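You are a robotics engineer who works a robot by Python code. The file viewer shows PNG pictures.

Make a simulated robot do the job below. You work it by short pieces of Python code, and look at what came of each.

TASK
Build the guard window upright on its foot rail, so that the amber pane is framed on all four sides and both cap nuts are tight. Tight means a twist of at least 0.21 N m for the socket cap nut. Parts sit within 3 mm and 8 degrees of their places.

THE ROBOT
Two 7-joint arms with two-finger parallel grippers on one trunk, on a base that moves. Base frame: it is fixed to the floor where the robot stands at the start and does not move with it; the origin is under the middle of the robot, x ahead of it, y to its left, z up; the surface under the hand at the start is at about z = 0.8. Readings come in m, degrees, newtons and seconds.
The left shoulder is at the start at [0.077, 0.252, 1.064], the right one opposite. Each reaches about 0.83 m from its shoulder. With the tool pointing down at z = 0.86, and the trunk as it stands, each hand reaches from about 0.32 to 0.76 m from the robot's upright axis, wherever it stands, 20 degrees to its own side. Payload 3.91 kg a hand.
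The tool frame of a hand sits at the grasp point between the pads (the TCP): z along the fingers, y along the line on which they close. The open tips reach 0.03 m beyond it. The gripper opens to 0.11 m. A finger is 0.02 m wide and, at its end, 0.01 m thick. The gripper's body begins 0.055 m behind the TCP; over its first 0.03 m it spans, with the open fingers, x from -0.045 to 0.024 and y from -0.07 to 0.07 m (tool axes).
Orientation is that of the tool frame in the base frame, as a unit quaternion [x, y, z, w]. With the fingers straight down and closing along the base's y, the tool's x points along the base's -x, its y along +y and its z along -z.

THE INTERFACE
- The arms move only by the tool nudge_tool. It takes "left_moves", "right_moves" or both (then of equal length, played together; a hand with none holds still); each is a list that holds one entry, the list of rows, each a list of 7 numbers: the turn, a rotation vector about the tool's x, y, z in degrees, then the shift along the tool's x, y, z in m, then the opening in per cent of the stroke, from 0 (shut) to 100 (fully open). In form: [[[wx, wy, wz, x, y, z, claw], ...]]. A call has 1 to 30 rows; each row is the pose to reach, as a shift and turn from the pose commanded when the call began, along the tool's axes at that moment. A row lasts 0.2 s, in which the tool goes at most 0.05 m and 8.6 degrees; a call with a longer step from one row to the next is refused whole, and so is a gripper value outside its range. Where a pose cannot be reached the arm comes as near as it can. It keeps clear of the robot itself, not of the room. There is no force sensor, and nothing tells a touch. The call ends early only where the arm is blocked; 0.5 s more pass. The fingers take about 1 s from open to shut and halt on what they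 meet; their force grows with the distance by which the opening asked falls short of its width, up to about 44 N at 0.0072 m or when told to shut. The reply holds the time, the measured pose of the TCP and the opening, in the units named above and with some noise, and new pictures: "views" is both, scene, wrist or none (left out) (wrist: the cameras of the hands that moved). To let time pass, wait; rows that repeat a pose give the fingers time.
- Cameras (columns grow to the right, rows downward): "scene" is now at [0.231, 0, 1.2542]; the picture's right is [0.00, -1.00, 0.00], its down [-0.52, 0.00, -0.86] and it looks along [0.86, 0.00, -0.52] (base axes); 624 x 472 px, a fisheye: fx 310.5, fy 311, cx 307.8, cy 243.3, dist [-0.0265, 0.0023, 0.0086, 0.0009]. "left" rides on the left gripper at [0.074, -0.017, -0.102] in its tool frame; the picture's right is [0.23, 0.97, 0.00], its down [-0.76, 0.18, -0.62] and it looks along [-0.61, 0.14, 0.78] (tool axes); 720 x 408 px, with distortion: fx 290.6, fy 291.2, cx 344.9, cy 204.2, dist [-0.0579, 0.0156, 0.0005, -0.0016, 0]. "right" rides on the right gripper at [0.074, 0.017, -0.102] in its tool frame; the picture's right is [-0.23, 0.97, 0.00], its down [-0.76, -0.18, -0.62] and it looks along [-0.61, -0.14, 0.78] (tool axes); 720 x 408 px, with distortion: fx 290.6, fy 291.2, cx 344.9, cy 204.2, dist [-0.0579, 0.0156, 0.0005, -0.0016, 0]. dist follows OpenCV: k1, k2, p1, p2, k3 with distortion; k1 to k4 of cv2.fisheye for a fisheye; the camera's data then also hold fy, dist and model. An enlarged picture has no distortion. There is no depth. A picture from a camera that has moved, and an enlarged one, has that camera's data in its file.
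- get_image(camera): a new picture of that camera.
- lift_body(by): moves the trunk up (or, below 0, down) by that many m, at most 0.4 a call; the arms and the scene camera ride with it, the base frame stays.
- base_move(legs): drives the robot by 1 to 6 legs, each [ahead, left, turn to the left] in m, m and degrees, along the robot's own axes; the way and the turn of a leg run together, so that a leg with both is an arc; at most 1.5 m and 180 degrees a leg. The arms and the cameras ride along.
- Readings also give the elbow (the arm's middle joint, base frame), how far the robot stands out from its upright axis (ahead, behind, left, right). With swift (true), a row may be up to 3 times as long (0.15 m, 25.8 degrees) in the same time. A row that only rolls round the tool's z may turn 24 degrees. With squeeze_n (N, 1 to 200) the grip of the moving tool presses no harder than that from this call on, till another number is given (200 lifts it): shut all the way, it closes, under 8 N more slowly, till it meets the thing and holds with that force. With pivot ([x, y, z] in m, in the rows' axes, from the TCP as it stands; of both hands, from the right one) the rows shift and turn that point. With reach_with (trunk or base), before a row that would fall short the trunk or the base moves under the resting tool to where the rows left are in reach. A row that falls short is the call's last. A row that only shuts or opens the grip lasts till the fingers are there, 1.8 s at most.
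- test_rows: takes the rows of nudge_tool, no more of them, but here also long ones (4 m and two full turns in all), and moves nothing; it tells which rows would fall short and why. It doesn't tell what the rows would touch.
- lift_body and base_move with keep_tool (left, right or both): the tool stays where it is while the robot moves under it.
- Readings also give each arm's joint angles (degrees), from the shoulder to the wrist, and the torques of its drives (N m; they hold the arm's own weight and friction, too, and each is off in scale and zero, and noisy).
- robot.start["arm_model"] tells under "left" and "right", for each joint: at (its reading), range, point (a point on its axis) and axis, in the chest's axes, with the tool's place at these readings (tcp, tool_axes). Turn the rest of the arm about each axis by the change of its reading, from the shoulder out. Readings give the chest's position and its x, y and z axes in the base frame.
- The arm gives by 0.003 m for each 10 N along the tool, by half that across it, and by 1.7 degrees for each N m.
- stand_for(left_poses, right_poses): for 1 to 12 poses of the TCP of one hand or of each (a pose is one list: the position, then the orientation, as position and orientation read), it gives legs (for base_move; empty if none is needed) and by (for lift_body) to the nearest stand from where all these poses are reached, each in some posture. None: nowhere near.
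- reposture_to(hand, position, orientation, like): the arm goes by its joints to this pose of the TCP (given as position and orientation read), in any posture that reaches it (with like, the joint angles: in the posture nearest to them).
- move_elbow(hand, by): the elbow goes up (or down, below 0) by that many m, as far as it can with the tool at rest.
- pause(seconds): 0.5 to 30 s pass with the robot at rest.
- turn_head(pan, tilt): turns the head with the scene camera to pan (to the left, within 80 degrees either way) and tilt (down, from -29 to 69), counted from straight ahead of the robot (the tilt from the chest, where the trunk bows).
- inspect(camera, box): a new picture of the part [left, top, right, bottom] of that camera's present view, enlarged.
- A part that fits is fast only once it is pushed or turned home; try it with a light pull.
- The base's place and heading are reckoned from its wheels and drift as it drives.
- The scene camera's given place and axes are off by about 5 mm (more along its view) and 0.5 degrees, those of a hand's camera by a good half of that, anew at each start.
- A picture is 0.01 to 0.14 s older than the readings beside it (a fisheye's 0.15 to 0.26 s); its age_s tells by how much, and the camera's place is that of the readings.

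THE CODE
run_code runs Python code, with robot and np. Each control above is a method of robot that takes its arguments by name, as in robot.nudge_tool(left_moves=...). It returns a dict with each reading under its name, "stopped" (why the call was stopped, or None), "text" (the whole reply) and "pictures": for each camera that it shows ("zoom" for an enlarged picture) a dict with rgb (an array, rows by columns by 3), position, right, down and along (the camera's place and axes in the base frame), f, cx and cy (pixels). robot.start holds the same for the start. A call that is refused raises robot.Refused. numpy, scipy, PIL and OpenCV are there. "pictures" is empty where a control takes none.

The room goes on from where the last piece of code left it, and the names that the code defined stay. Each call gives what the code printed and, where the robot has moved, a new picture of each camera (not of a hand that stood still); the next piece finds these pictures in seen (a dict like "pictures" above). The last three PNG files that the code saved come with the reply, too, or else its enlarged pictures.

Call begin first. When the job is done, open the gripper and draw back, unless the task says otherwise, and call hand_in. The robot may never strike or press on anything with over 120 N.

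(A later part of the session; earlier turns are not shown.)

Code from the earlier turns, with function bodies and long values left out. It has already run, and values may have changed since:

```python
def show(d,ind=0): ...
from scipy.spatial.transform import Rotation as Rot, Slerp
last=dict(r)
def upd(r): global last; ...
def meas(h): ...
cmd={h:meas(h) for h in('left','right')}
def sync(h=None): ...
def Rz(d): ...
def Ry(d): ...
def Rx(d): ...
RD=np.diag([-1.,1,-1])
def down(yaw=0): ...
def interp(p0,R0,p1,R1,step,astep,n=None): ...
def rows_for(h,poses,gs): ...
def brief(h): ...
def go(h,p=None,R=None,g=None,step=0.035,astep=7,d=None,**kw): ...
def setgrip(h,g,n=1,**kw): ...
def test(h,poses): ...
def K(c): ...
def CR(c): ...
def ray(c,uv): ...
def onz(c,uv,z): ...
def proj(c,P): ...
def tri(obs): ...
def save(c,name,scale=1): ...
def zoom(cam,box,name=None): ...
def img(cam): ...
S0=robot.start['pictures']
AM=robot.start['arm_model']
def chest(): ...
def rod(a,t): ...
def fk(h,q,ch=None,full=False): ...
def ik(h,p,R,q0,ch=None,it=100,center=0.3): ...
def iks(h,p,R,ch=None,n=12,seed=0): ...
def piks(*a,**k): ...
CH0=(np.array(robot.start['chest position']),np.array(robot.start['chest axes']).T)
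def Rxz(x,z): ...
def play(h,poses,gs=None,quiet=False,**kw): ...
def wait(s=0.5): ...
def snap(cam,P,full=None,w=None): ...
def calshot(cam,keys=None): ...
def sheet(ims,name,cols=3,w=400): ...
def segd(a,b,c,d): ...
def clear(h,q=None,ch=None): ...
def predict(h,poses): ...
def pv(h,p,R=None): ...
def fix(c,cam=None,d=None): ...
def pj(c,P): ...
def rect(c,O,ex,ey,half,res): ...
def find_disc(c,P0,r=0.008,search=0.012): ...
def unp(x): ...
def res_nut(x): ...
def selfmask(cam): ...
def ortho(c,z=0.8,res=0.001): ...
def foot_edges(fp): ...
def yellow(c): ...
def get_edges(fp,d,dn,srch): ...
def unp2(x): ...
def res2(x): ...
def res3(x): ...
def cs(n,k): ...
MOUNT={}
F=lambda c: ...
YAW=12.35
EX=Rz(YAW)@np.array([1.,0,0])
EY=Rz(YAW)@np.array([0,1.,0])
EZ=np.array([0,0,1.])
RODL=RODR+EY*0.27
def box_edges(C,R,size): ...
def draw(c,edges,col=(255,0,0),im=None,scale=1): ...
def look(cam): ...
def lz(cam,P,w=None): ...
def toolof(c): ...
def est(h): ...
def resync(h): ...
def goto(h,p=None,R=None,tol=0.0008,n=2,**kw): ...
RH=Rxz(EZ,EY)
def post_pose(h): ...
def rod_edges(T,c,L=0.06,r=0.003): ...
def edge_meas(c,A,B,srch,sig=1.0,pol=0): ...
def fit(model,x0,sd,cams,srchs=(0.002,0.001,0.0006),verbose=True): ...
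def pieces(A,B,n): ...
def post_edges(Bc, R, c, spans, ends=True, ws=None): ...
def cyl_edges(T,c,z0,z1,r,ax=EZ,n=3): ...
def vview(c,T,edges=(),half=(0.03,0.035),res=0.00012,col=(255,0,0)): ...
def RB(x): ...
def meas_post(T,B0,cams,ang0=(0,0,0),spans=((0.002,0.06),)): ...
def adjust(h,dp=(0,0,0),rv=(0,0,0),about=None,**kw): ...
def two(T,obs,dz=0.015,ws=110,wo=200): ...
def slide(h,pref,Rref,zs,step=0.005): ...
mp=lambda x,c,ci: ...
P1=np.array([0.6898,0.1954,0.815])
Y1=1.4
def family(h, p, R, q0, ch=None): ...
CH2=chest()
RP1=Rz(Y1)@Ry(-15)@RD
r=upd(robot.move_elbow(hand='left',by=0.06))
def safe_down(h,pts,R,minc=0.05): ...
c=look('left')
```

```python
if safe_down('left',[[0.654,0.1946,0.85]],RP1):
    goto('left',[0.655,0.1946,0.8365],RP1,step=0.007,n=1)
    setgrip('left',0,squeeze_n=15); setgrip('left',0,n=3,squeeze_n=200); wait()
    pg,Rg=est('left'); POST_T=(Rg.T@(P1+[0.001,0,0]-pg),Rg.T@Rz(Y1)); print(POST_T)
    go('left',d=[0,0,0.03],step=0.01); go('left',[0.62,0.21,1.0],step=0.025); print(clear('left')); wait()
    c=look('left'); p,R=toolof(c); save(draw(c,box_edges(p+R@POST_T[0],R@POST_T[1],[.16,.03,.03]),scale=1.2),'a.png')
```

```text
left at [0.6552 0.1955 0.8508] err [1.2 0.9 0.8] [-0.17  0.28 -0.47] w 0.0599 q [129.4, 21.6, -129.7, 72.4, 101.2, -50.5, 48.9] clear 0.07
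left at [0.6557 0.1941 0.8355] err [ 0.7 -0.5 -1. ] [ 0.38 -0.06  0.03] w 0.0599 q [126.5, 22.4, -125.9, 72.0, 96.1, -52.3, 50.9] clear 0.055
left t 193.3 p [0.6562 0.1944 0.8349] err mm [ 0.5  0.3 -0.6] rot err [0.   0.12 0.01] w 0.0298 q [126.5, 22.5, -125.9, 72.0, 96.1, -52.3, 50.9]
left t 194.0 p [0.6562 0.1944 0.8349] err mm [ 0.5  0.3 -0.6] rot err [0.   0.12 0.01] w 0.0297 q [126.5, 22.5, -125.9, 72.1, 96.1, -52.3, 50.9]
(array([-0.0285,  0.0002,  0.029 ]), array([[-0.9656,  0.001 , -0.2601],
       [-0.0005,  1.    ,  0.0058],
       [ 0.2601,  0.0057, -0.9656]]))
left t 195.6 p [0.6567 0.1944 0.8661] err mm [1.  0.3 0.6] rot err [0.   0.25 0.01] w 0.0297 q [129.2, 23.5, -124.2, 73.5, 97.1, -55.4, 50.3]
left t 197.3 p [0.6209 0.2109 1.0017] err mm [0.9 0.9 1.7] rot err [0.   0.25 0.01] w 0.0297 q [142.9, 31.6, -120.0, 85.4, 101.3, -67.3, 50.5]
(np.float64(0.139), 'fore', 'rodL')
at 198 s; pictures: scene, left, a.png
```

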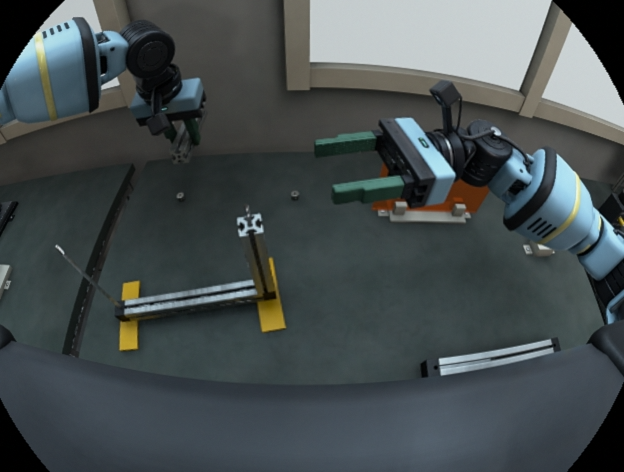

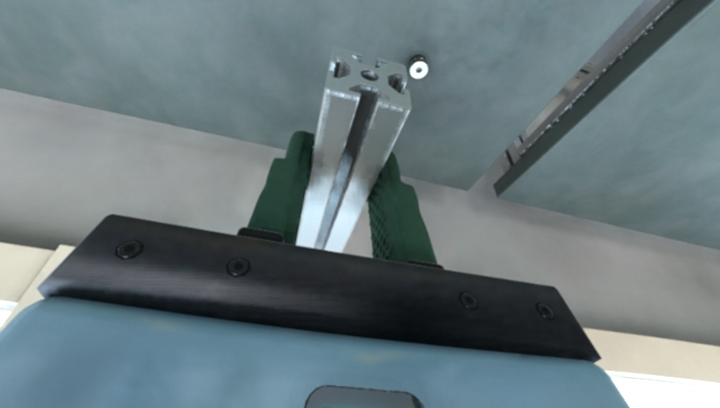

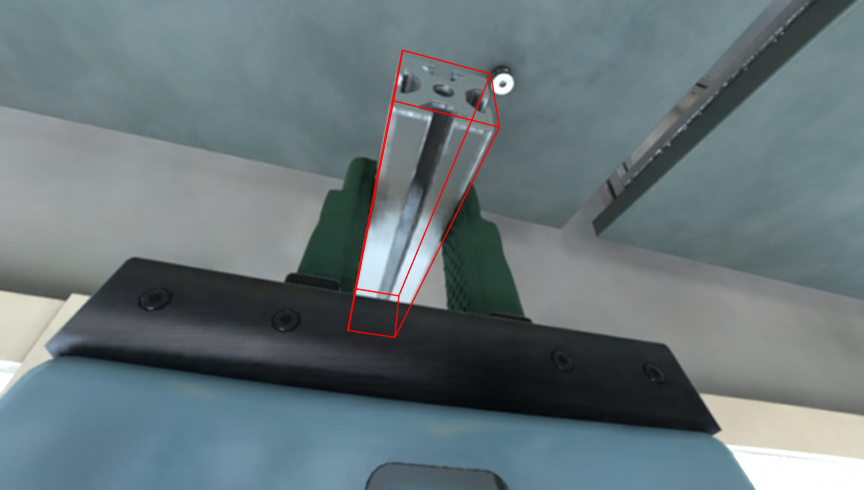

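```python
go('left',[0.55,0.30,1.14],step=0.03)
RPL=np.array([-EZ,-EX,EY]).T; RL=RPL@POST_T[1].T; print(RL)
def tcp_for_post(Bc,Rpost,Rtool): return np.array(Bc)-Rpost[:,0]*0.08-Rtool@POST_T[0]
pL=tcp_for_post(RODL+[0,0,0.018],RPL,RL); print(pL)
W=[(np.array([0.50,0.36,1.19]),RL),(pL,RL),(pL-[0,0,0.216],RL)]
def path(h,W,step=0.035,astep=7):
    out=[];a=cmd[h]
    for w in W: out+=interp(*a,*w,step,astep); a=w
    return out
for k in(1,2,3): print(predict('left',path('left',W[:k])))
print(test('left',W))
```

```text
left t 199.7 p [0.5514 0.3004 1.1393] err mm [ 1.4  0.4 -0.7] rot err [0.   0.12 0.01] w 0.0297 q [153.4, 49.2, -106.3, 94.2, 102.8, -89.2, 44.2]
[[ 0.0547 -0.9781  0.2009]
 [-0.2543 -0.2082 -0.9444]
 [ 0.9656  0.0005 -0.2601]]
[0.3564 0.3464 1.1661]
(((np.float64(0.185), 'upper', 'rodL'), np.float64(0.0), 17), array([127.,  77., -82.,  88., 159., -73., 114.]), np.float64(0.0), 5)
(((np.float64(0.135), 'hand', 'rodL'), np.float64(0.0), 1), array([125., 101., -80., 118., 163., -68., 115.]), np.float64(0.0), 1)
(((np.float64(0.052), 'hand', 'rodL'), np.float64(0.0), 0), array([ 117.,  100., -113.,  115.,  164.,  -57.,   74.]), np.float64(0.007), 0)
every row is in reach
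at 200 s; pictures: scene, right, left
```

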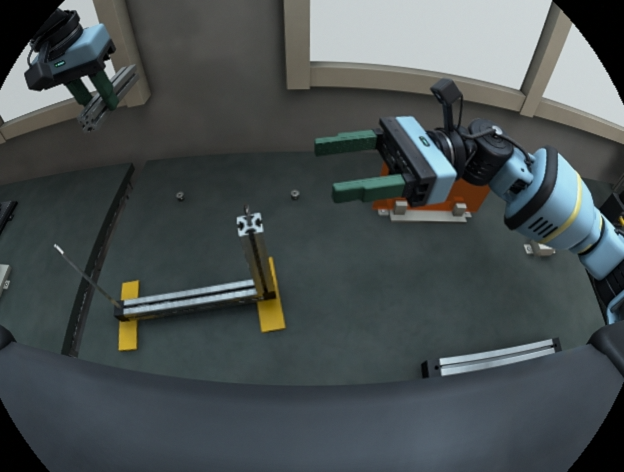

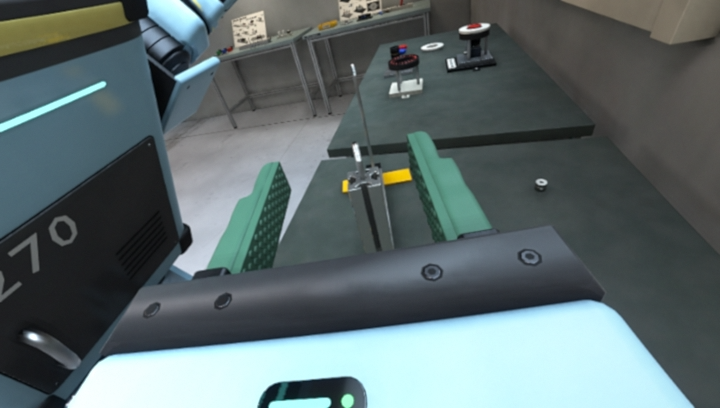

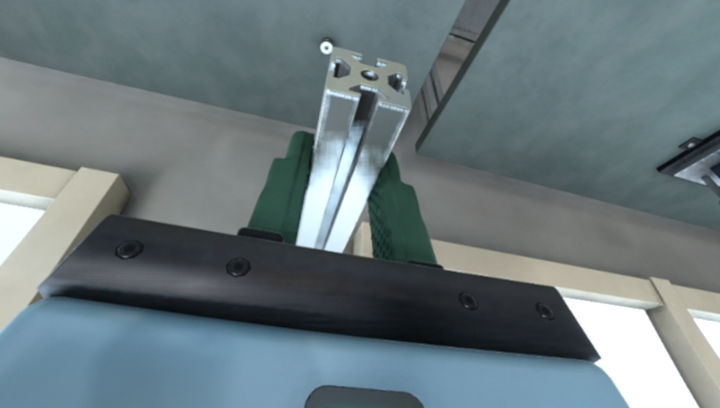

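```python
play('left',path('left',W[:1],astep=6)); print(last['left_elbow'])
upd(robot.move_elbow(hand='left',by=-0.10)); print(last['left_elbow'],last['left_joint angles']); resync('left')
print(predict('left',path('left',W[1:])))
goto('left',pL,RL,step=0.02,n=1); print(last['left_elbow'])
resync('right'); go('right',[0.44,-0.05,1.14],g=100)
pv('right',[0.42,0.12,1.14],RH)
```

```text
left t 204.4 p [0.499  0.3613 1.1898] err mm [-1.   1.3 -0.2] rot err [-0.19  0.19  0.17] w 0.0297 q [140.6, 76.9, -98.9, 88.0, 163.7, -71.9, 110.4]
[0.1642, 0.5685, 1.1665]
[0.2085, 0.5477, 1.0681] [85.3, 65.5, -22.2, 87.7, 138.0, -82.9, 130.2]
(((np.float64(0.053), 'hand', 'rodL'), np.float64(0.001), 0), array([ 115.,  100., -110.,  116.,  164.,  -57.,   74.]), np.float64(0.031), 0)
left at [0.3554 0.3443 1.1662] err [-1.  -2.1  0.1] [-0.09 -0.08  0.11] w 0.0297 q [26.2, 66.6, 37.4, 118.1, 141.6, -79.6, 138.5] clear 0.135
[0.0892, 0.5637, 1.0142]
right t 211.7 p [ 0.4398 -0.0511  1.1392] err mm [-0.2 -1.1 -0.8] rot err [-0.1   0.02  0.01] w 0.1098 q [100.9, 47.5, -67.1, 110.0, -21.7, 45.0, -70.0]
(((np.float64(0.058), 'hand', 'rodR'), np.float64(0.0), 39), array([108.,  24., -77., 105., -31.,  25., -63.]), np.float64(0.0), 34)
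every row is in reach
at 212 s; pictures: scene, right, left
```

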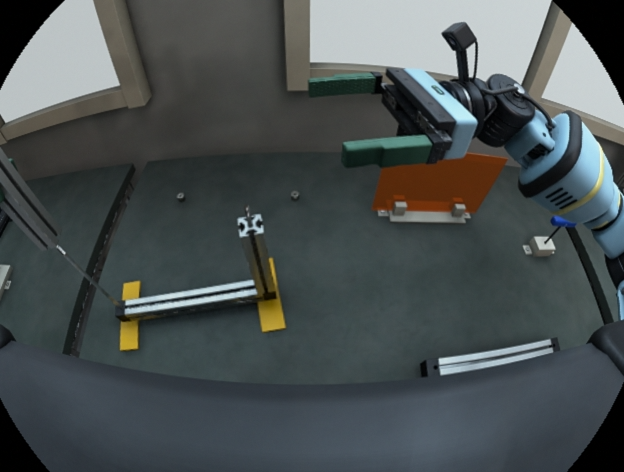

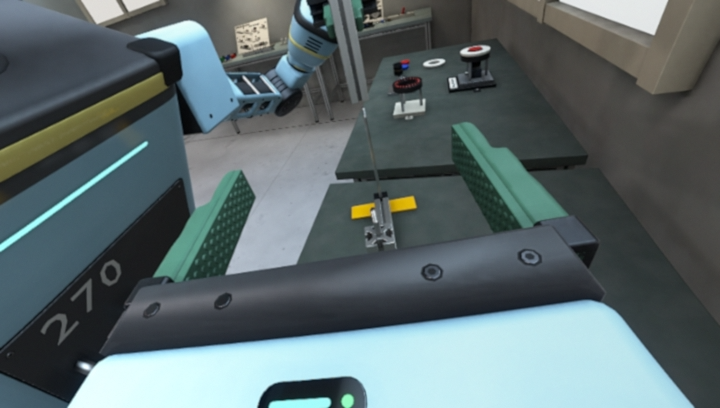

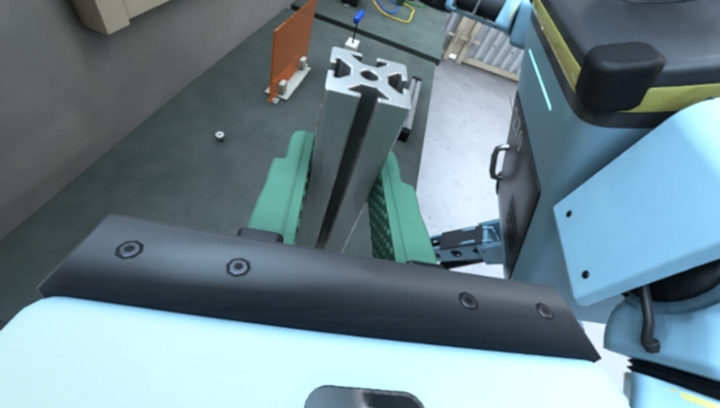

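```python
RO2=Rxz(EZ,Rz(128)@np.array([1.,0,0]))
pv('right',[0.47,0.17,1.14],RO2)
go('right',[0.47,0.17,1.14],RO2); print(clear('right'))
r=upd(robot.turn_head(pan=45,tilt=45)); print(last['head pan, tilt'])
setgrip('left',0,squeeze_n=16,quiet=True); wait(0.8)
C,Rp=post_pose('left')
xp,xr=meas_post(RODL,C+Rp[:,0]*0.08,two(RODL,'right',dz=0.025,ws=110,wo=220),spans=((0.002,0.08),))
```

```text
(((np.float64(0.089), 'hand', 'rodR'), np.float64(0.0), 31), array([109.,  -1., -71.,  58., -21.,  72., -78.]), np.float64(0.0), 22)
every row is in reach
right t 213.5 p [0.4683 0.1693 1.1423] err mm [-1.7 -0.7  2.3] rot err [0.04 0.07 0.36] w 0.1098 q [109.5, -1.1, -71.1, 58.6, -20.9, 72.1, -77.7]
(np.float64(0.102), 'hand', 'rodR')
[45.1, 45.0]
  fit n [20, 25] med|r| mm 0.108 inl 0.82
  fit n [7, 8] med|r| mm 0.051 inl 1.0
post bottom [0.3609 0.3246 1.0486] angles [0.5169 0.3994 3.0184] slot 0.00502170827189872 rod [0.3619 0.3267 0.0029] => post-rod mm [-1.0259 -2.1033] gap 15.565411441984756
at 216 s; pictures: scene, right, a.png
```

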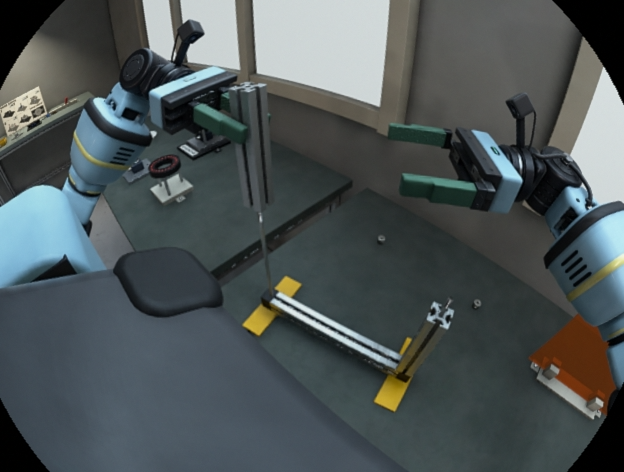

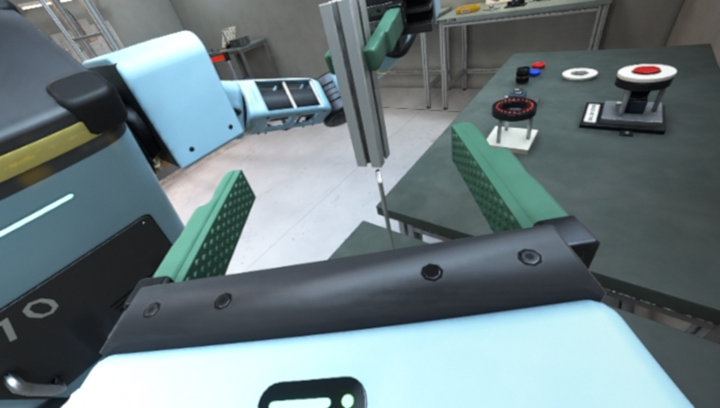

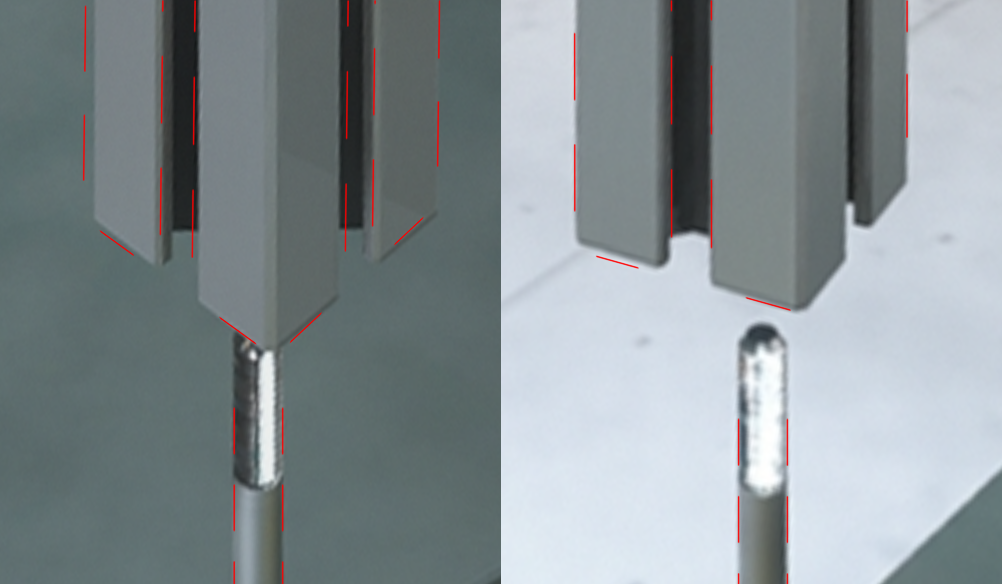

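```python
def post_sil(Bc,R,c,spans,cr):
    out=[]; v=R.T@(c['position']-Bc)
    N=[np.array(n,float) for n in[(1,0,0),(0,1,0),(-1,0,0),(0,-1,0)]]; vis=[(v@n-0.015)/np.linalg.norm(v[:2]) for n in N]
    e1=np.array([-v[1],v[0],0]); e1/=np.linalg.norm(e1)
    for i,n in enumerate(N):
        t=N[(i+1)%4]; P=(0.015-cr)*(n+t); P=P+e1*cr*np.sign(P@e1); ok=(vis[i]>0)!=(vis[(i+1)%4]>0)
        for z0,z1 in spans: out+=[e if ok else None for e in pieces(Bc+R@(P+[0,0,z0]),Bc+R@(P+[0,0,z1]),max(1,int((z1-z0)/0.012)))]
        for s in(1,-1): out.append((Bc+R@(0.015*n+s*0.005*t),Bc+R@(0.015*n+s*0.013*t)) if vis[i]>0.4 else None)
    return out
def meas_post(T,B0,cams,ang0=(0,0,0),spans=((0.002,0.08),)):
    mp=lambda x,c,ci: post_sil(x[:3],RB(x[3:6]),c,spans,x[6])
    xp=fit(mp,np.r_[B0,ang0,0.001],[.003]*3+[.02,.02,.003]+[.0005],cams,srchs=(0.0025,0.0014,0.0008))
    mr=lambda x,c,ci: cyl_edges(np.r_[x[:2],T[2]],c,-0.045,-0.008,x[2],n=4)
    xr=fit(mr,np.r_[T[:2],0.00295],[.003,.003,.00003],cams)
    print('post bottom',xp[:3],'angles',np.degrees(xp[3:6]),'cr',round(xp[6],4),'rod',xr,'=> post-rod mm',(xp[:2]-xr[:2])*1e3,'gap',(xp[2]-T[2])*1e3)
    save(np.hstack([vview(c,T+[0,0,0.015],mp(xp,c,0)+mr(xr,c,0),half=(0.03,0.05),res=0.00016) for c in cams]),'a.png')
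    return xp,xr
cams=two(RODL,'right',dz=0.025,ws=110,wo=220)
xp,xr=meas_post(RODL,xp[:3],cams)
```

```text
fit n [16, 15] med|r| mm 0.041 inl 0.87
  fit n [8, 8] med|r| mm 0.057 inl 1.0
post bottom [0.3612 0.324  1.0493] angles [ 0.0604  0.0687 -0.1647] cr 0.0015 rod [0.3619 0.3267 0.0029] => post-rod mm [-0.641 -2.701] gap 16.256932256683456
at 216 s; pictures: a.png
```

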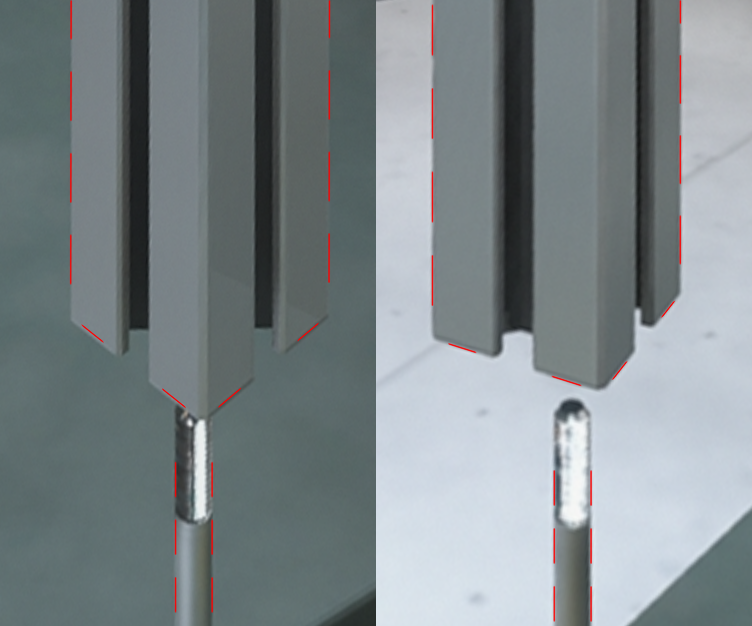

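```python
print(test('left',[(cmd['left'][0]-[0,0,0.215],cmd['left'][1])]))
gap=xp[2]-RODL[2]
for tg in(0.005,0.003,0.003,0.003):
    adjust('left',np.r_[xr[:2]-xp[:2],tg-gap])
    xp,xr=meas_post(RODL,np.r_[xr[:2],RODL[2]+tg],two(RODL,'right',dz=0.015,ws=110,wo=220)); gap=xp[2]-RODL[2]
    if tg<0.004 and np.linalg.norm(xp[:2]-xr[:2])<0.0006: break
print(last['left_joint torques'])
if np.linalg.norm(xp[:2]-xr[:2])<0.0007:
    adjust('left',np.r_[0.5*(xr[:2]-xp[:2]),-gap-0.005],step=0.002)
    xp,xr=meas_post(RODL,np.r_[xr[:2],RODL[2]-0.005],two(RODL,'right',dz=0.01,ws=110,wo=220)); brief('left'); print(last['left_joint torques'])
```

```text
every row is in reach
  fit n [16, 14] med|r| mm 0.017 inl 0.93
  fit n [8, 8] med|r| mm 0.068 inl 1.0
post bottom [0.3626 0.3263 1.0375] angles [-0.0379  0.0895 -0.0262] cr 0.0015 rod [0.3619 0.3267 0.0029] => post-rod mm [ 0.7429 -0.4007] gap 4.495818830162701
  fit n [16, 14] med|r| mm 0.014 inl 0.93
  fit n [8, 8] med|r| mm 0.06 inl 1.0
post bottom [0.3616 0.3275 1.0354] angles [-0.0196  0.1053 -0.0316] cr 0.0015 rod [0.3619 0.3266 0.0029] => post-rod mm [-0.2874  0.8383] gap 2.4382576357016017
  fit n [16, 14] med|r| mm 0.014 inl 0.93
  fit n [8, 8] med|r| mm 0.063 inl 1.0
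post bottom [0.3625 0.3267 1.0364] angles [-0.0422  0.0875 -0.0182] cr 0.0015 rod [0.3619 0.3266 0.0029] => post-rod mm [0.549  0.1145] gap 3.379379927595849
[6.55, 13.44, 5.44, 1.05, 0.83, 0.99, 0.03]
  fit n [16, 16] med|r| mm 0.033 inl 0.88
  fit n [6, 7] med|r| mm 0.067 inl 1.0
post bottom [0.3621 0.326  1.0279] angles [ 0.3223  0.1188 -0.0985] cr 0.0015 rod [0.3619 0.3266 0.0029] => post-rod mm [ 0.2305 -0.5994] gap -5.112637747434867
left t 221.9 p [0.3567 0.3474 1.1452] err mm [ 1.4  0.9 -0.4] rot err [0.15 0.07 0.03] w 0.0297 q [24.7, 64.5, 37.7, 118.7, 140.0, -80.4, 137.2]
[6.99, 14.04, 5.13, 1.38, 1.0, 1.07, 0.06]
at 222 s; pictures: scene, right, left, a.png
```

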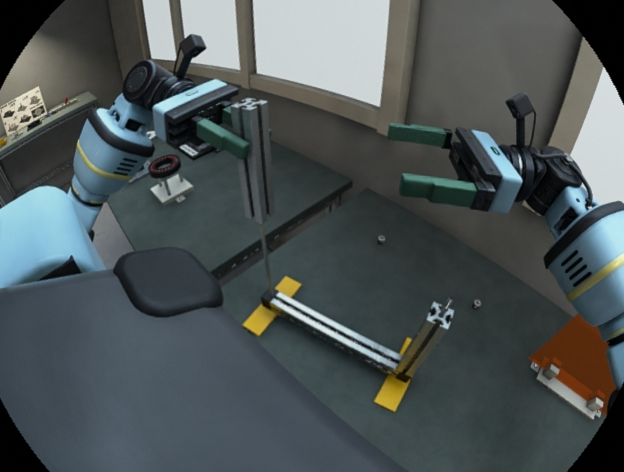

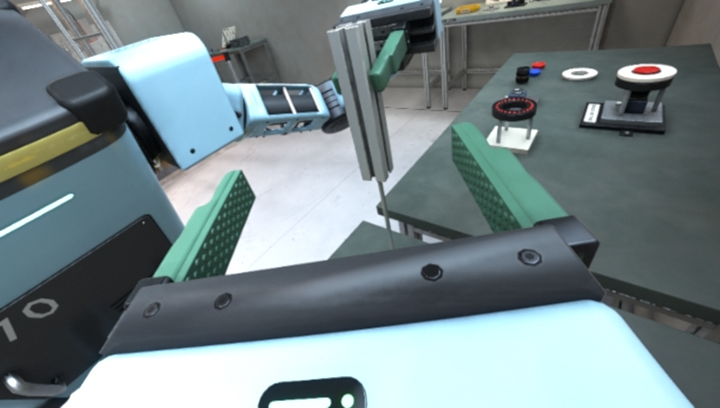

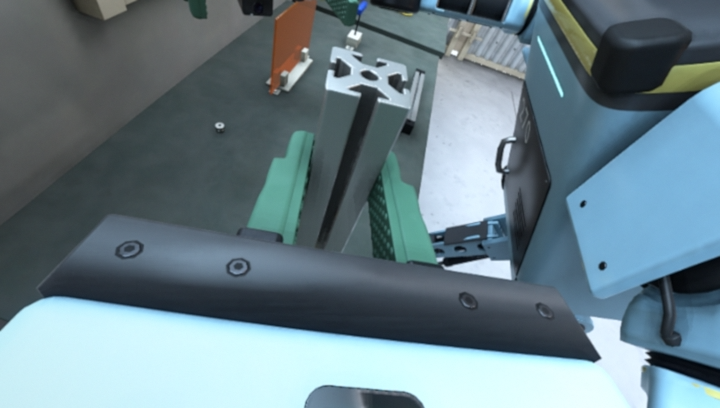

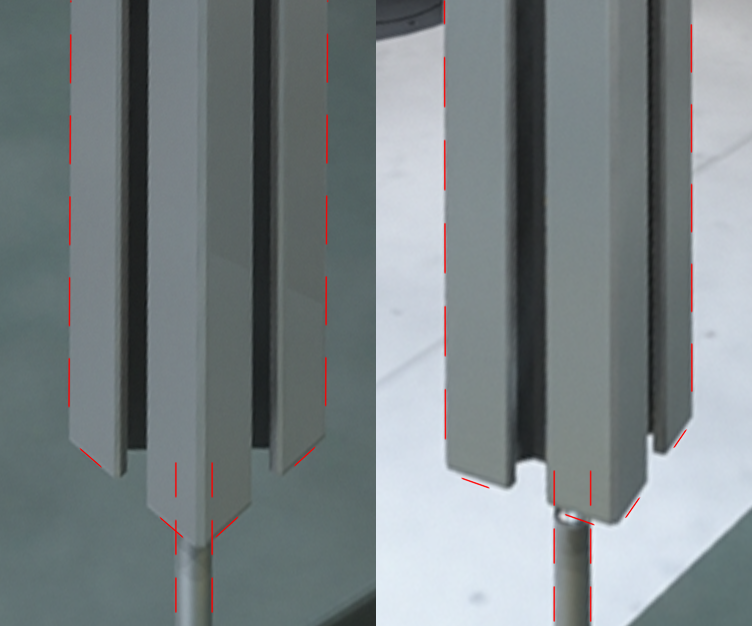

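```python
cr_=look('right'); cs_=look('scene')
print('bench corner',tri([(cr_,(377,205)),(fix(S0['left'],'left'),(600,12))]))
print('ring',tri([(cr_,(515,104)),(cs_,(164,163))]))
pe,Re=est('left'); pref=pe+np.r_[-0.0002,0.0002,0]; Rref=Rx(-0.2)@Re; print(pe)
slide('left',pref,Rref,[pe[2]-0.015,pe[2]-0.04,pe[2]-0.07,pe[2]-0.10,pe[2]-0.13])
print(fk('left',last['left_joint angles'],full=True)[2])
```

```text
bench corner (array([0.2079, 0.4829, 0.7976]), [array([-1.8,  2.9]), array([5.1, 3.1])])
ring (array([0.3967, 0.8456, 0.8992]), [array([-0.2,  0.6]), array([-0.1, -0.5])])
[0.357  0.3465 1.1448]
z 1.1298 err [ 0.3 -0.1  1.6] [ 0.01  0.1  -0.15] [7.21, 13.84, 5.41, 1.33, 0.88, 1.07, 0.02] elbow [0.0804, 0.5549, 0.9906]
z 1.1048 err [-0.3  0.5 -1.8] [-0.01 -0.02 -0.07] [6.82, 13.7, 5.3, 1.73, 0.84, 1.0, 0.03] elbow [0.0698, 0.5486, 0.9673]
z 1.0748 err [ 0.8  0.8 -0.8] [-0.01 -0.06 -0.01] [6.44, 12.84, 5.11, 2.63, 0.99, 0.92, 0.02] elbow [0.0619, 0.5368, 0.952]
z 1.0448 err [-1.7  0.1 -0.5] [ 0.07 -0.14  0.04] [5.43, 12.38, 4.23, 3.65, 1.07, 0.74, 0.13] elbow [0.0502, 0.5287, 0.9408]
z 1.0148 err [-0.8  1.3  2.5] [-0.17  0.12 -0.02] [6.02, 12.67, 4.74, 3.99, 1.11, 0.98, 0.04] elbow [0.0425, 0.5157, 0.9268]
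[[0.0666 0.1826 1.1264]
 [0.0666 0.2526 1.1263]
 [0.052  0.3289 1.0637]
 [0.0451 0.518  0.9244]
 [0.1389 0.5383 0.9612]
 [0.3186 0.5274 1.067 ]
 [0.3298 0.4756 1.0528]]
at 232 s; pictures: scene, left
```

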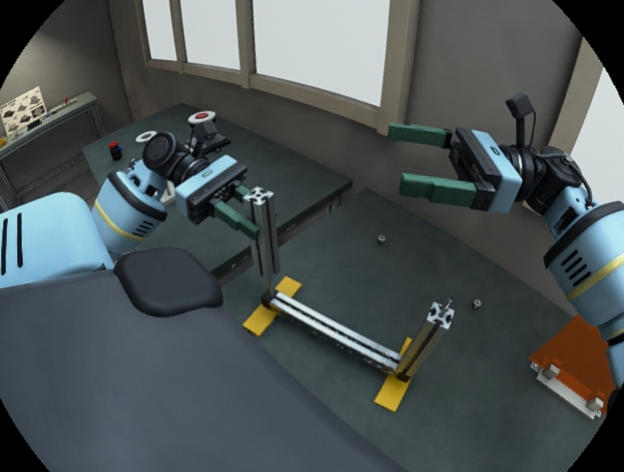

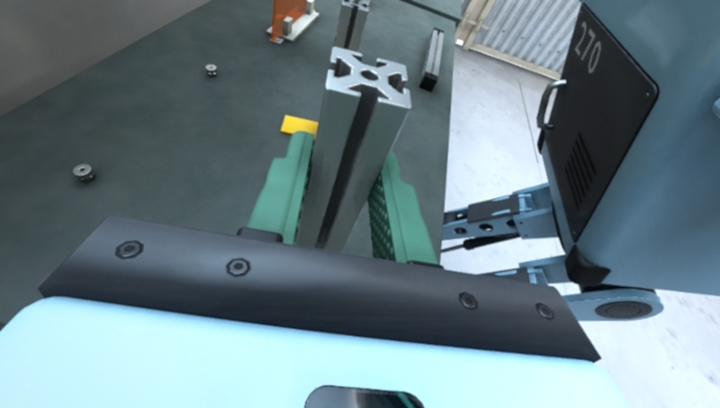

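```python
slide('left',pref,Rref,[0.985,0.957])
c=lz('scene',np.r_[RODL[:2],0.845],60); save(c,'b.png')
mp=lambda x,c,ci: post_sil(np.r_[x[:3]],Rz(YAW+np.degrees(x[3])),c,((0.002,0.03),),0.0015)
xx=fit(mp,[0.3612,0.3264,0.840,0],[.001,.001,.003,.02],[c]); print(xx)
save(draw(c,[e for e in mp(xx,c,0) if e is not None]),'b.png')
```

```text
z 0.985 err [-0.3 -0.2  0.4] [-0.21 -0.15 -0.18] [5.25, 11.77, 4.48, 4.07, 0.8, 0.87, 0.09] elbow [0.0339, 0.5076, 0.9146]
z 0.957 err [ 1.  -1.  -1.5] [-0.2  -0.25 -0.14] [5.08, 11.55, 4.5, 4.46, 0.78, 0.8, 0.1] elbow [0.03, 0.4999, 0.9041]
  fit n [8] med|r| mm 0.086 inl 1.0
[ 0.3643  0.3265  0.8374 -0.0058]
at 237 s; pictures: scene, right, left, b.png
```

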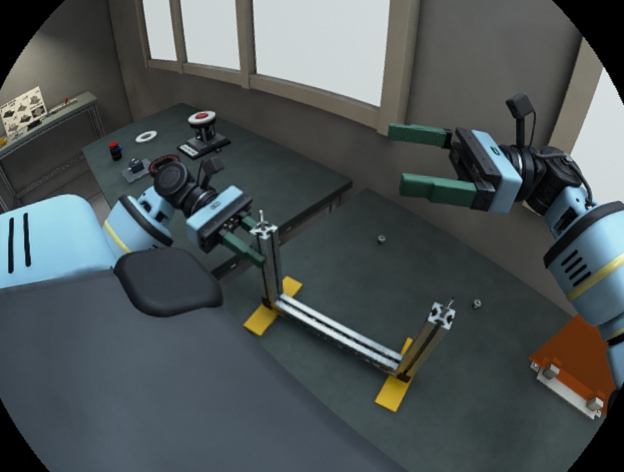

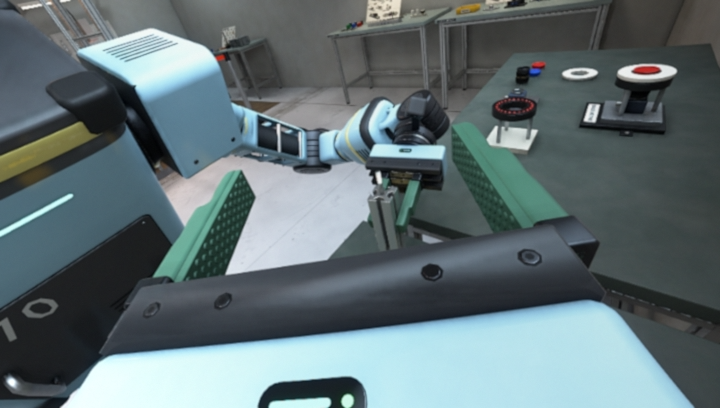

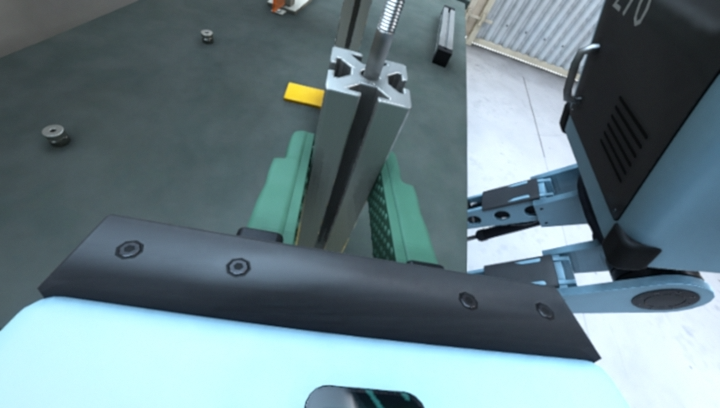

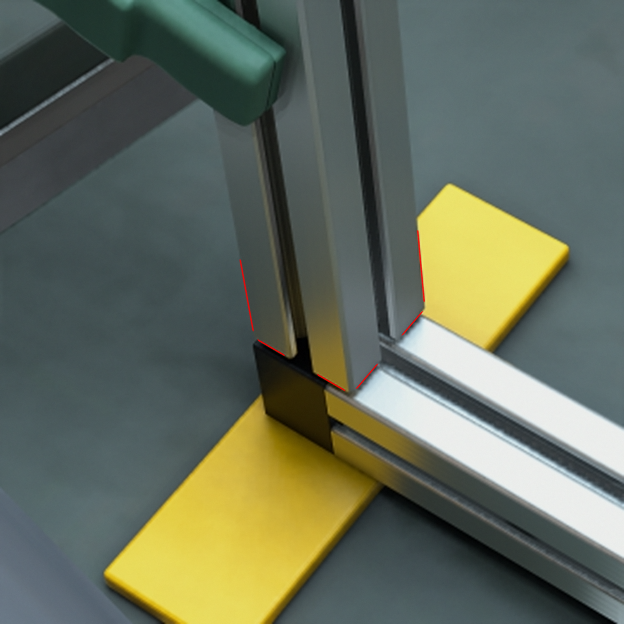

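```python
adjust('left',[-0.0006,0.0005,-0.0035],step=0.0015); print(est('left')[0],last['left_joint torques'])
setgrip('left',40,n=3,quiet=True); setgrip('left',60,n=2,quiet=True)
resync('left'); go('left',d=EY*0.06+[0,0,0.015],step=0.015); go('left',d=EY*0.02+[0.03,0,0.16]); wait()
c=lz('scene',np.r_[RODL[:2],0.93],130); save(c,'a.png')
resync('right'); go('right',[0.46,-0.05,1.15],RH)
pv('right',[0.50,-0.22,1.15],down(-90))
```

```text
[0.3583 0.3462 0.9528] [3.88, 10.92, 4.0, 3.92, 0.32, 0.23, 0.09]
left t 241.6 p [0.3447 0.4057 0.9696] err mm [-1.2  0.5  2.4] rot err [-0.09 -0.   -0.12] w 0.0656 q [9.1, 48.1, 38.0, 108.3, 129.1, -93.4, 112.0]
left t 243.0 p [0.3704 0.4269 1.1256] err mm [-1.2  2.1 -1.6] rot err [-0.03  0.07 -0.16] w 0.0656 q [21.5, 66.4, 39.3, 103.0, 142.5, -91.3, 126.1]
right t 245.3 p [ 0.4569 -0.0482  1.1466] err mm [-3.1  1.8 -3.4] rot err [-0.23 -0.02  0.28] w 0.1098 q [102.3, 45.1, -66.6, 105.7, -21.7, 47.0, -69.4]
(((np.float64(0.203), 'hand', 'rodR'), np.float64(0.0), 39), array([146.,  40., -94.,  93., -67., 103., -36.]), np.float64(0.0), 12)
every row is in reach
at 245 s; pictures: scene, right, left, a.png
```

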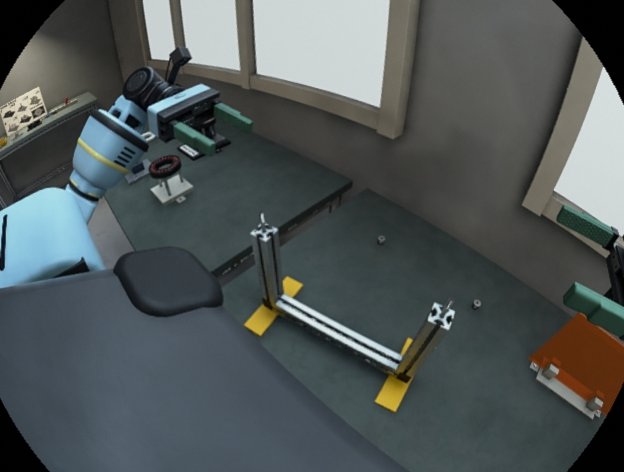

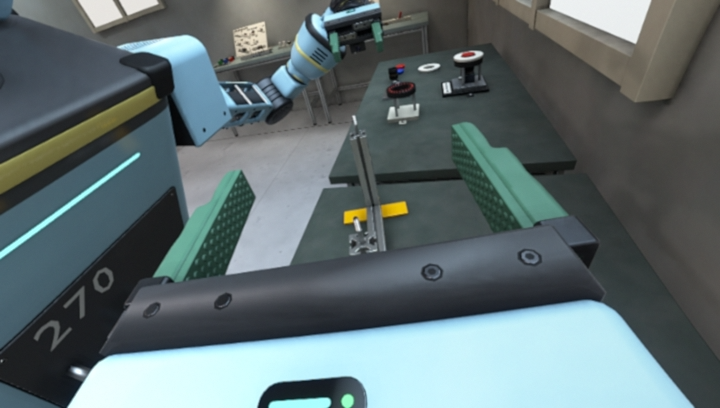

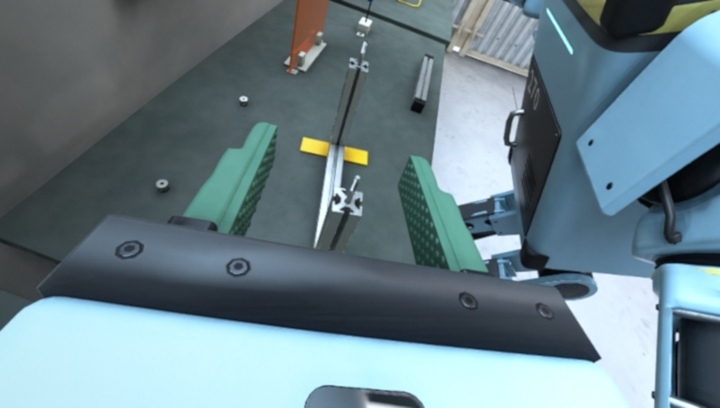

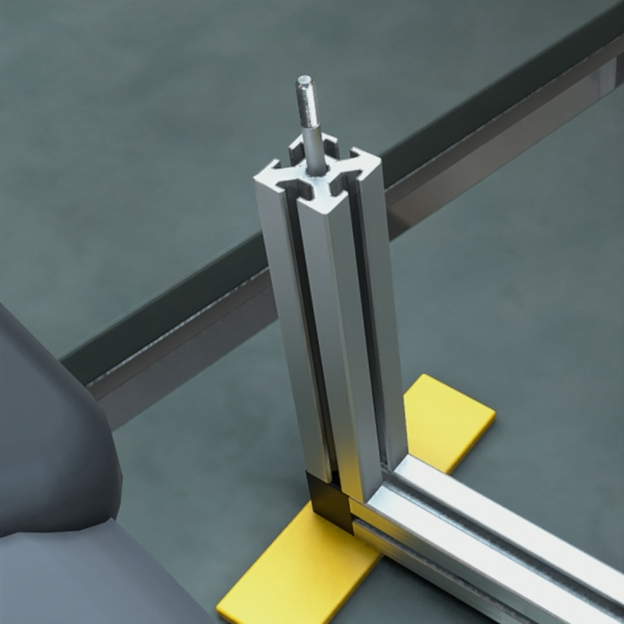

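```python
go('right',[0.50,-0.22,1.15],down(-90),g=40)
upd(robot.turn_head(pan=-25,tilt=45))
goto('right',[0.605,-0.27,1.05],down(-90),n=0)
PC=np.array([0.6048,-0.2697,0.892])
ca=lz('scene',PC,190); save(draw(ca,box_edges(PC,np.eye(3),[.004,.2545,.172])),'a.png')
cb=lz('right',[0.605,-0.385,0.95],200); save(cb,'b.png')
```

```text
right t 248.3 p [ 0.4987 -0.2181  1.1462] err mm [-1.3  1.9 -3.8] rot err [ 0.16  0.   -0.  ] w 0.0649 q [149.0, 40.2, -97.6, 93.5, -65.4, 101.1, -35.9]
right at [ 0.6033 -0.2667  1.0452] err [-1.7  3.3 -4.8] [ 0.17 -0.23  0.06] w 0.0438 q [136.0, 36.4, -102.3, 74.2, -75.6, 92.7, -53.4] clear 0.335
at 252 s; pictures: scene, right, a.png, b.png
```

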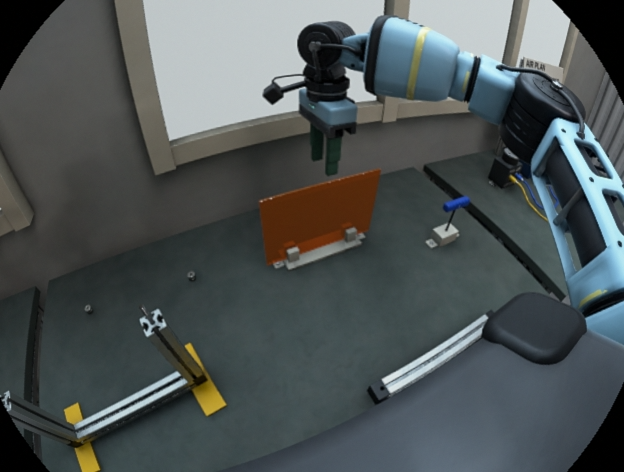

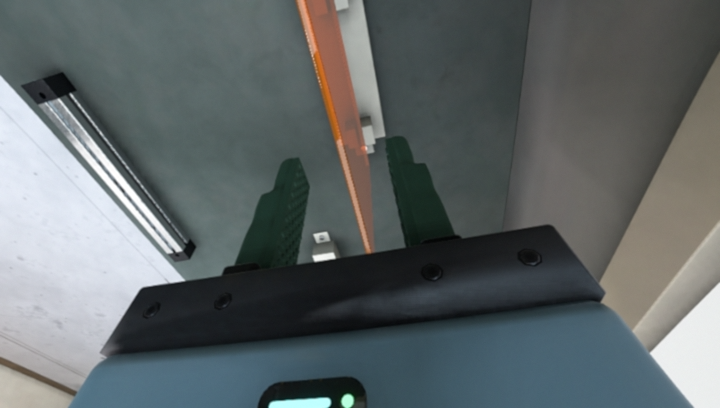

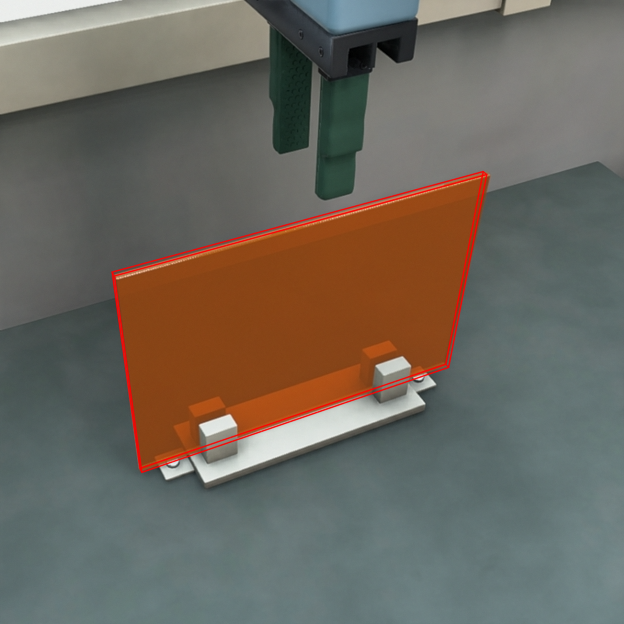

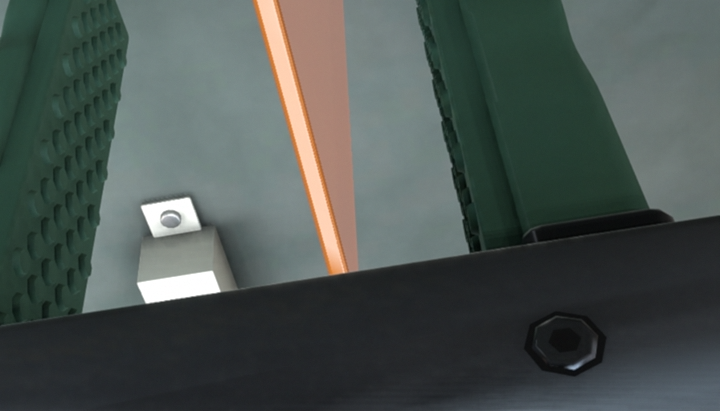

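```python
def box_sil(C,R,size,c,L=0.025,skip=0.003,allvis=False):
    h=np.array(size)/2; v=R.T@(c['position']-C); out=[]
    for ax in range(3):
        a,b=[i for i in range(3) if i!=ax]
        if size[ax]<0.012: continue
        for sa in(1,-1):
            for sb in(1,-1):
                va=sa*v[a]>h[a]; vb=sb*v[b]>h[b]; ok=(va or vb) if allvis else va!=vb
                P=np.zeros(3);P[a]=sa*h[a];P[b]=sb*h[b]; A=P.copy();B=P.copy();A[ax]=-h[ax]+skip;B[ax]=h[ax]-skip
                out+=[e if ok else None for e in pieces(C+R@A,C+R@B,max(1,int(round(round(size[ax],2)/L))))]
    return out
def occl(c,E):
    if c['cam']=='scene': return E
    raw=c['raw']; m=selfmask(c['cam']); out=[]
    p,R=toolof(c)
    for e in E:
        if e is not None:
            X=(np.array(e[:2])-p)@R; cm=MOUNT[c['cam']][0]; dd=X-cm
            if (np.degrees(np.arctan2(-dd[:,0],dd[:,2]))>43.5).any(): e=None
        out.append(e)
    return out
def nn(E): return [e for e in E if e is not None]
cc=lz('right',[0.605,-0.25,0.96],260); cd=lz('scene',[0.605,-0.16,0.89],100); ce=lz('scene',[0.605,-0.39,0.89],100)
cams=[ca,cb,cc,cd,ce]
mp=lambda x,c,ci: occl(c,box_sil(x[:3],Rot.from_rotvec(x[3:6]).as_matrix(),[x[6],x[7],x[8]],c))
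xx=fit(mp,np.r_[PC,0,0,0,.004,.2545,.172],[.003]*3+[.003,.01,.01]+[.001,.002,.002],cams,srchs=(0.003,0.0015,0.0008)); print(xx,np.degrees(xx[3:6]))
sheet([draw(c,nn(mp(xx,c,0))) for c in (cd,ce)],'a.png',2,624); save(draw(cc,nn(mp(xx,cc,0))),'b.png')
```

```text
Traceback (most recent call last):
  File "code47", line 27, in <module>
    xx=fit(mp,np.r_[PC,0,0,0,.004,.2545,.172],[.003]*3+[.003,.01,.01]+[.001,.002,.002],cams,srchs=(0.003,0.0015,0.0008)); print(xx,np.degrees(xx[3:6]))
  File "code28", line 38, in fit
    s=least_squares(res,x,loss='cauchy' if srch<0.0015 else 'soft_l1',x_scale=sd); x=s.x
  File "code28", line 33, in res
    e=E[ci][j]
      ~~~~~^^^
IndexError: list index out of range
at 252 s; pictures: 536_zoom.png, 538_zoom.png, 540_zoom.png
```

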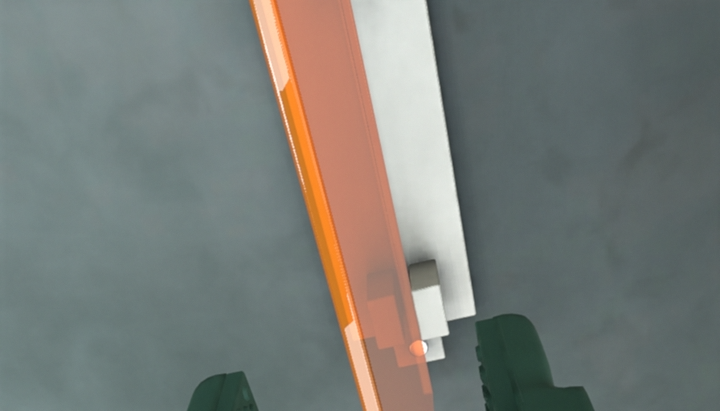

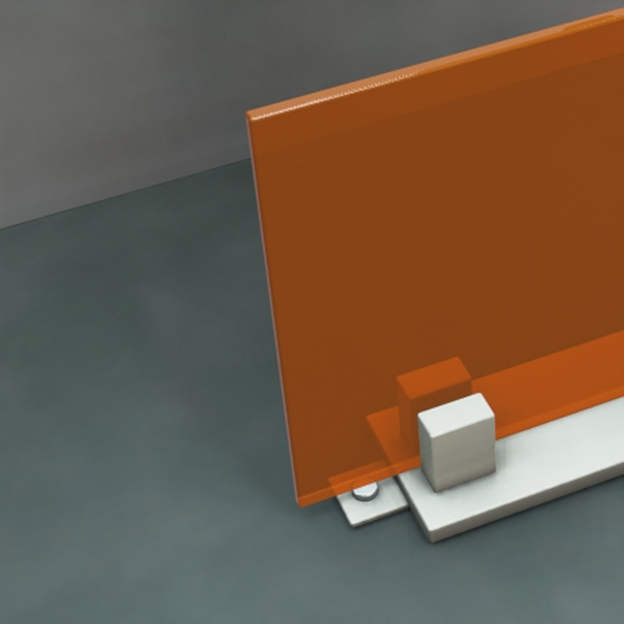

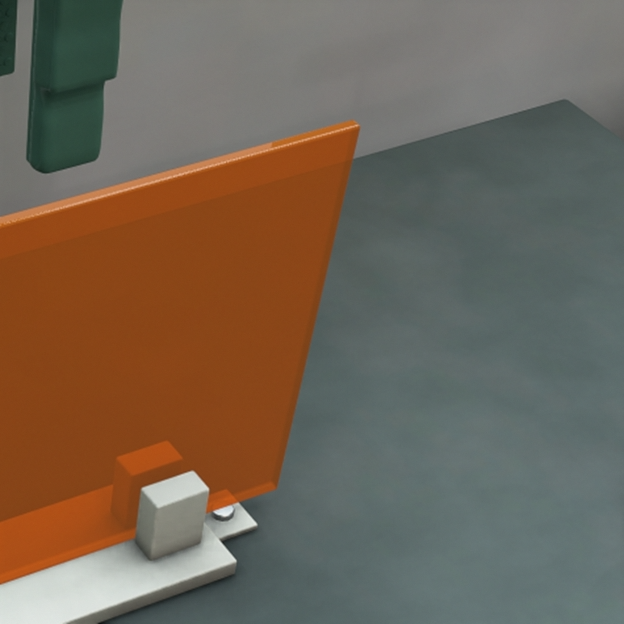

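```python
def box_sil(C,R,size,c,ns=(0,10,7),skip=0.003,allvis=False):
    h=np.array(size)/2; v=R.T@(c['position']-C); out=[]
    for ax in range(3):
        a,b=[i for i in range(3) if i!=ax]
        if not ns[ax]: continue
        for sa in(1,-1):
            for sb in(1,-1):
                va=sa*v[a]>h[a]; vb=sb*v[b]>h[b]; ok=(va or vb) if allvis else va!=vb
                P=np.zeros(3);P[a]=sa*h[a];P[b]=sb*h[b]; A=P.copy();B=P.copy();A[ax]=-h[ax]+skip;B[ax]=h[ax]-skip
                out+=[e if ok else None for e in pieces(C+R@A,C+R@B,ns[ax])]
    return out
def occl(c,E):
    if c['cam']=='scene': return E
    if 'tp' not in c: c['tp']=toolof(c)
    p,R=c['tp']; out=[]; cm=MOUNT[c['cam']][0]
    for e in E:
        if e is not None:
            dd=(np.array(e[:2])-p)@R-cm
            if (np.degrees(np.arctan2(-dd[:,0],dd[:,2]))>43.5).any(): e=None
        out.append(e)
    return out
xx=fit(mp,np.r_[PC,0,0,0,.004,.2545,.172],[.003]*3+[.003,.01,.01]+[.001,.002,.002],cams,srchs=(0.003,0.0015,0.0008)); print(xx,np.degrees(xx[3:6]))
im,_=rect(cc,xx[:3]+[0,0.02,xx[8]/2],[1,0,0],[0,-1,0],(0.01,0.008),0.00004)
sheet([draw(c,nn(mp(xx,c,0))) for c in (cd,ce)]+[im],'a.png',3,450)
```

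```text
fit n [2, 2, 0, 1, 0] med|r| mm 0.002 inl 1.0
[ 0.6268 -0.262   0.9031 -0.237  -0.8854  0.1975  0.0042  0.2551  0.1721] [-13.5793 -50.7275  11.3145]
at 252 s; pictures: a.png
```

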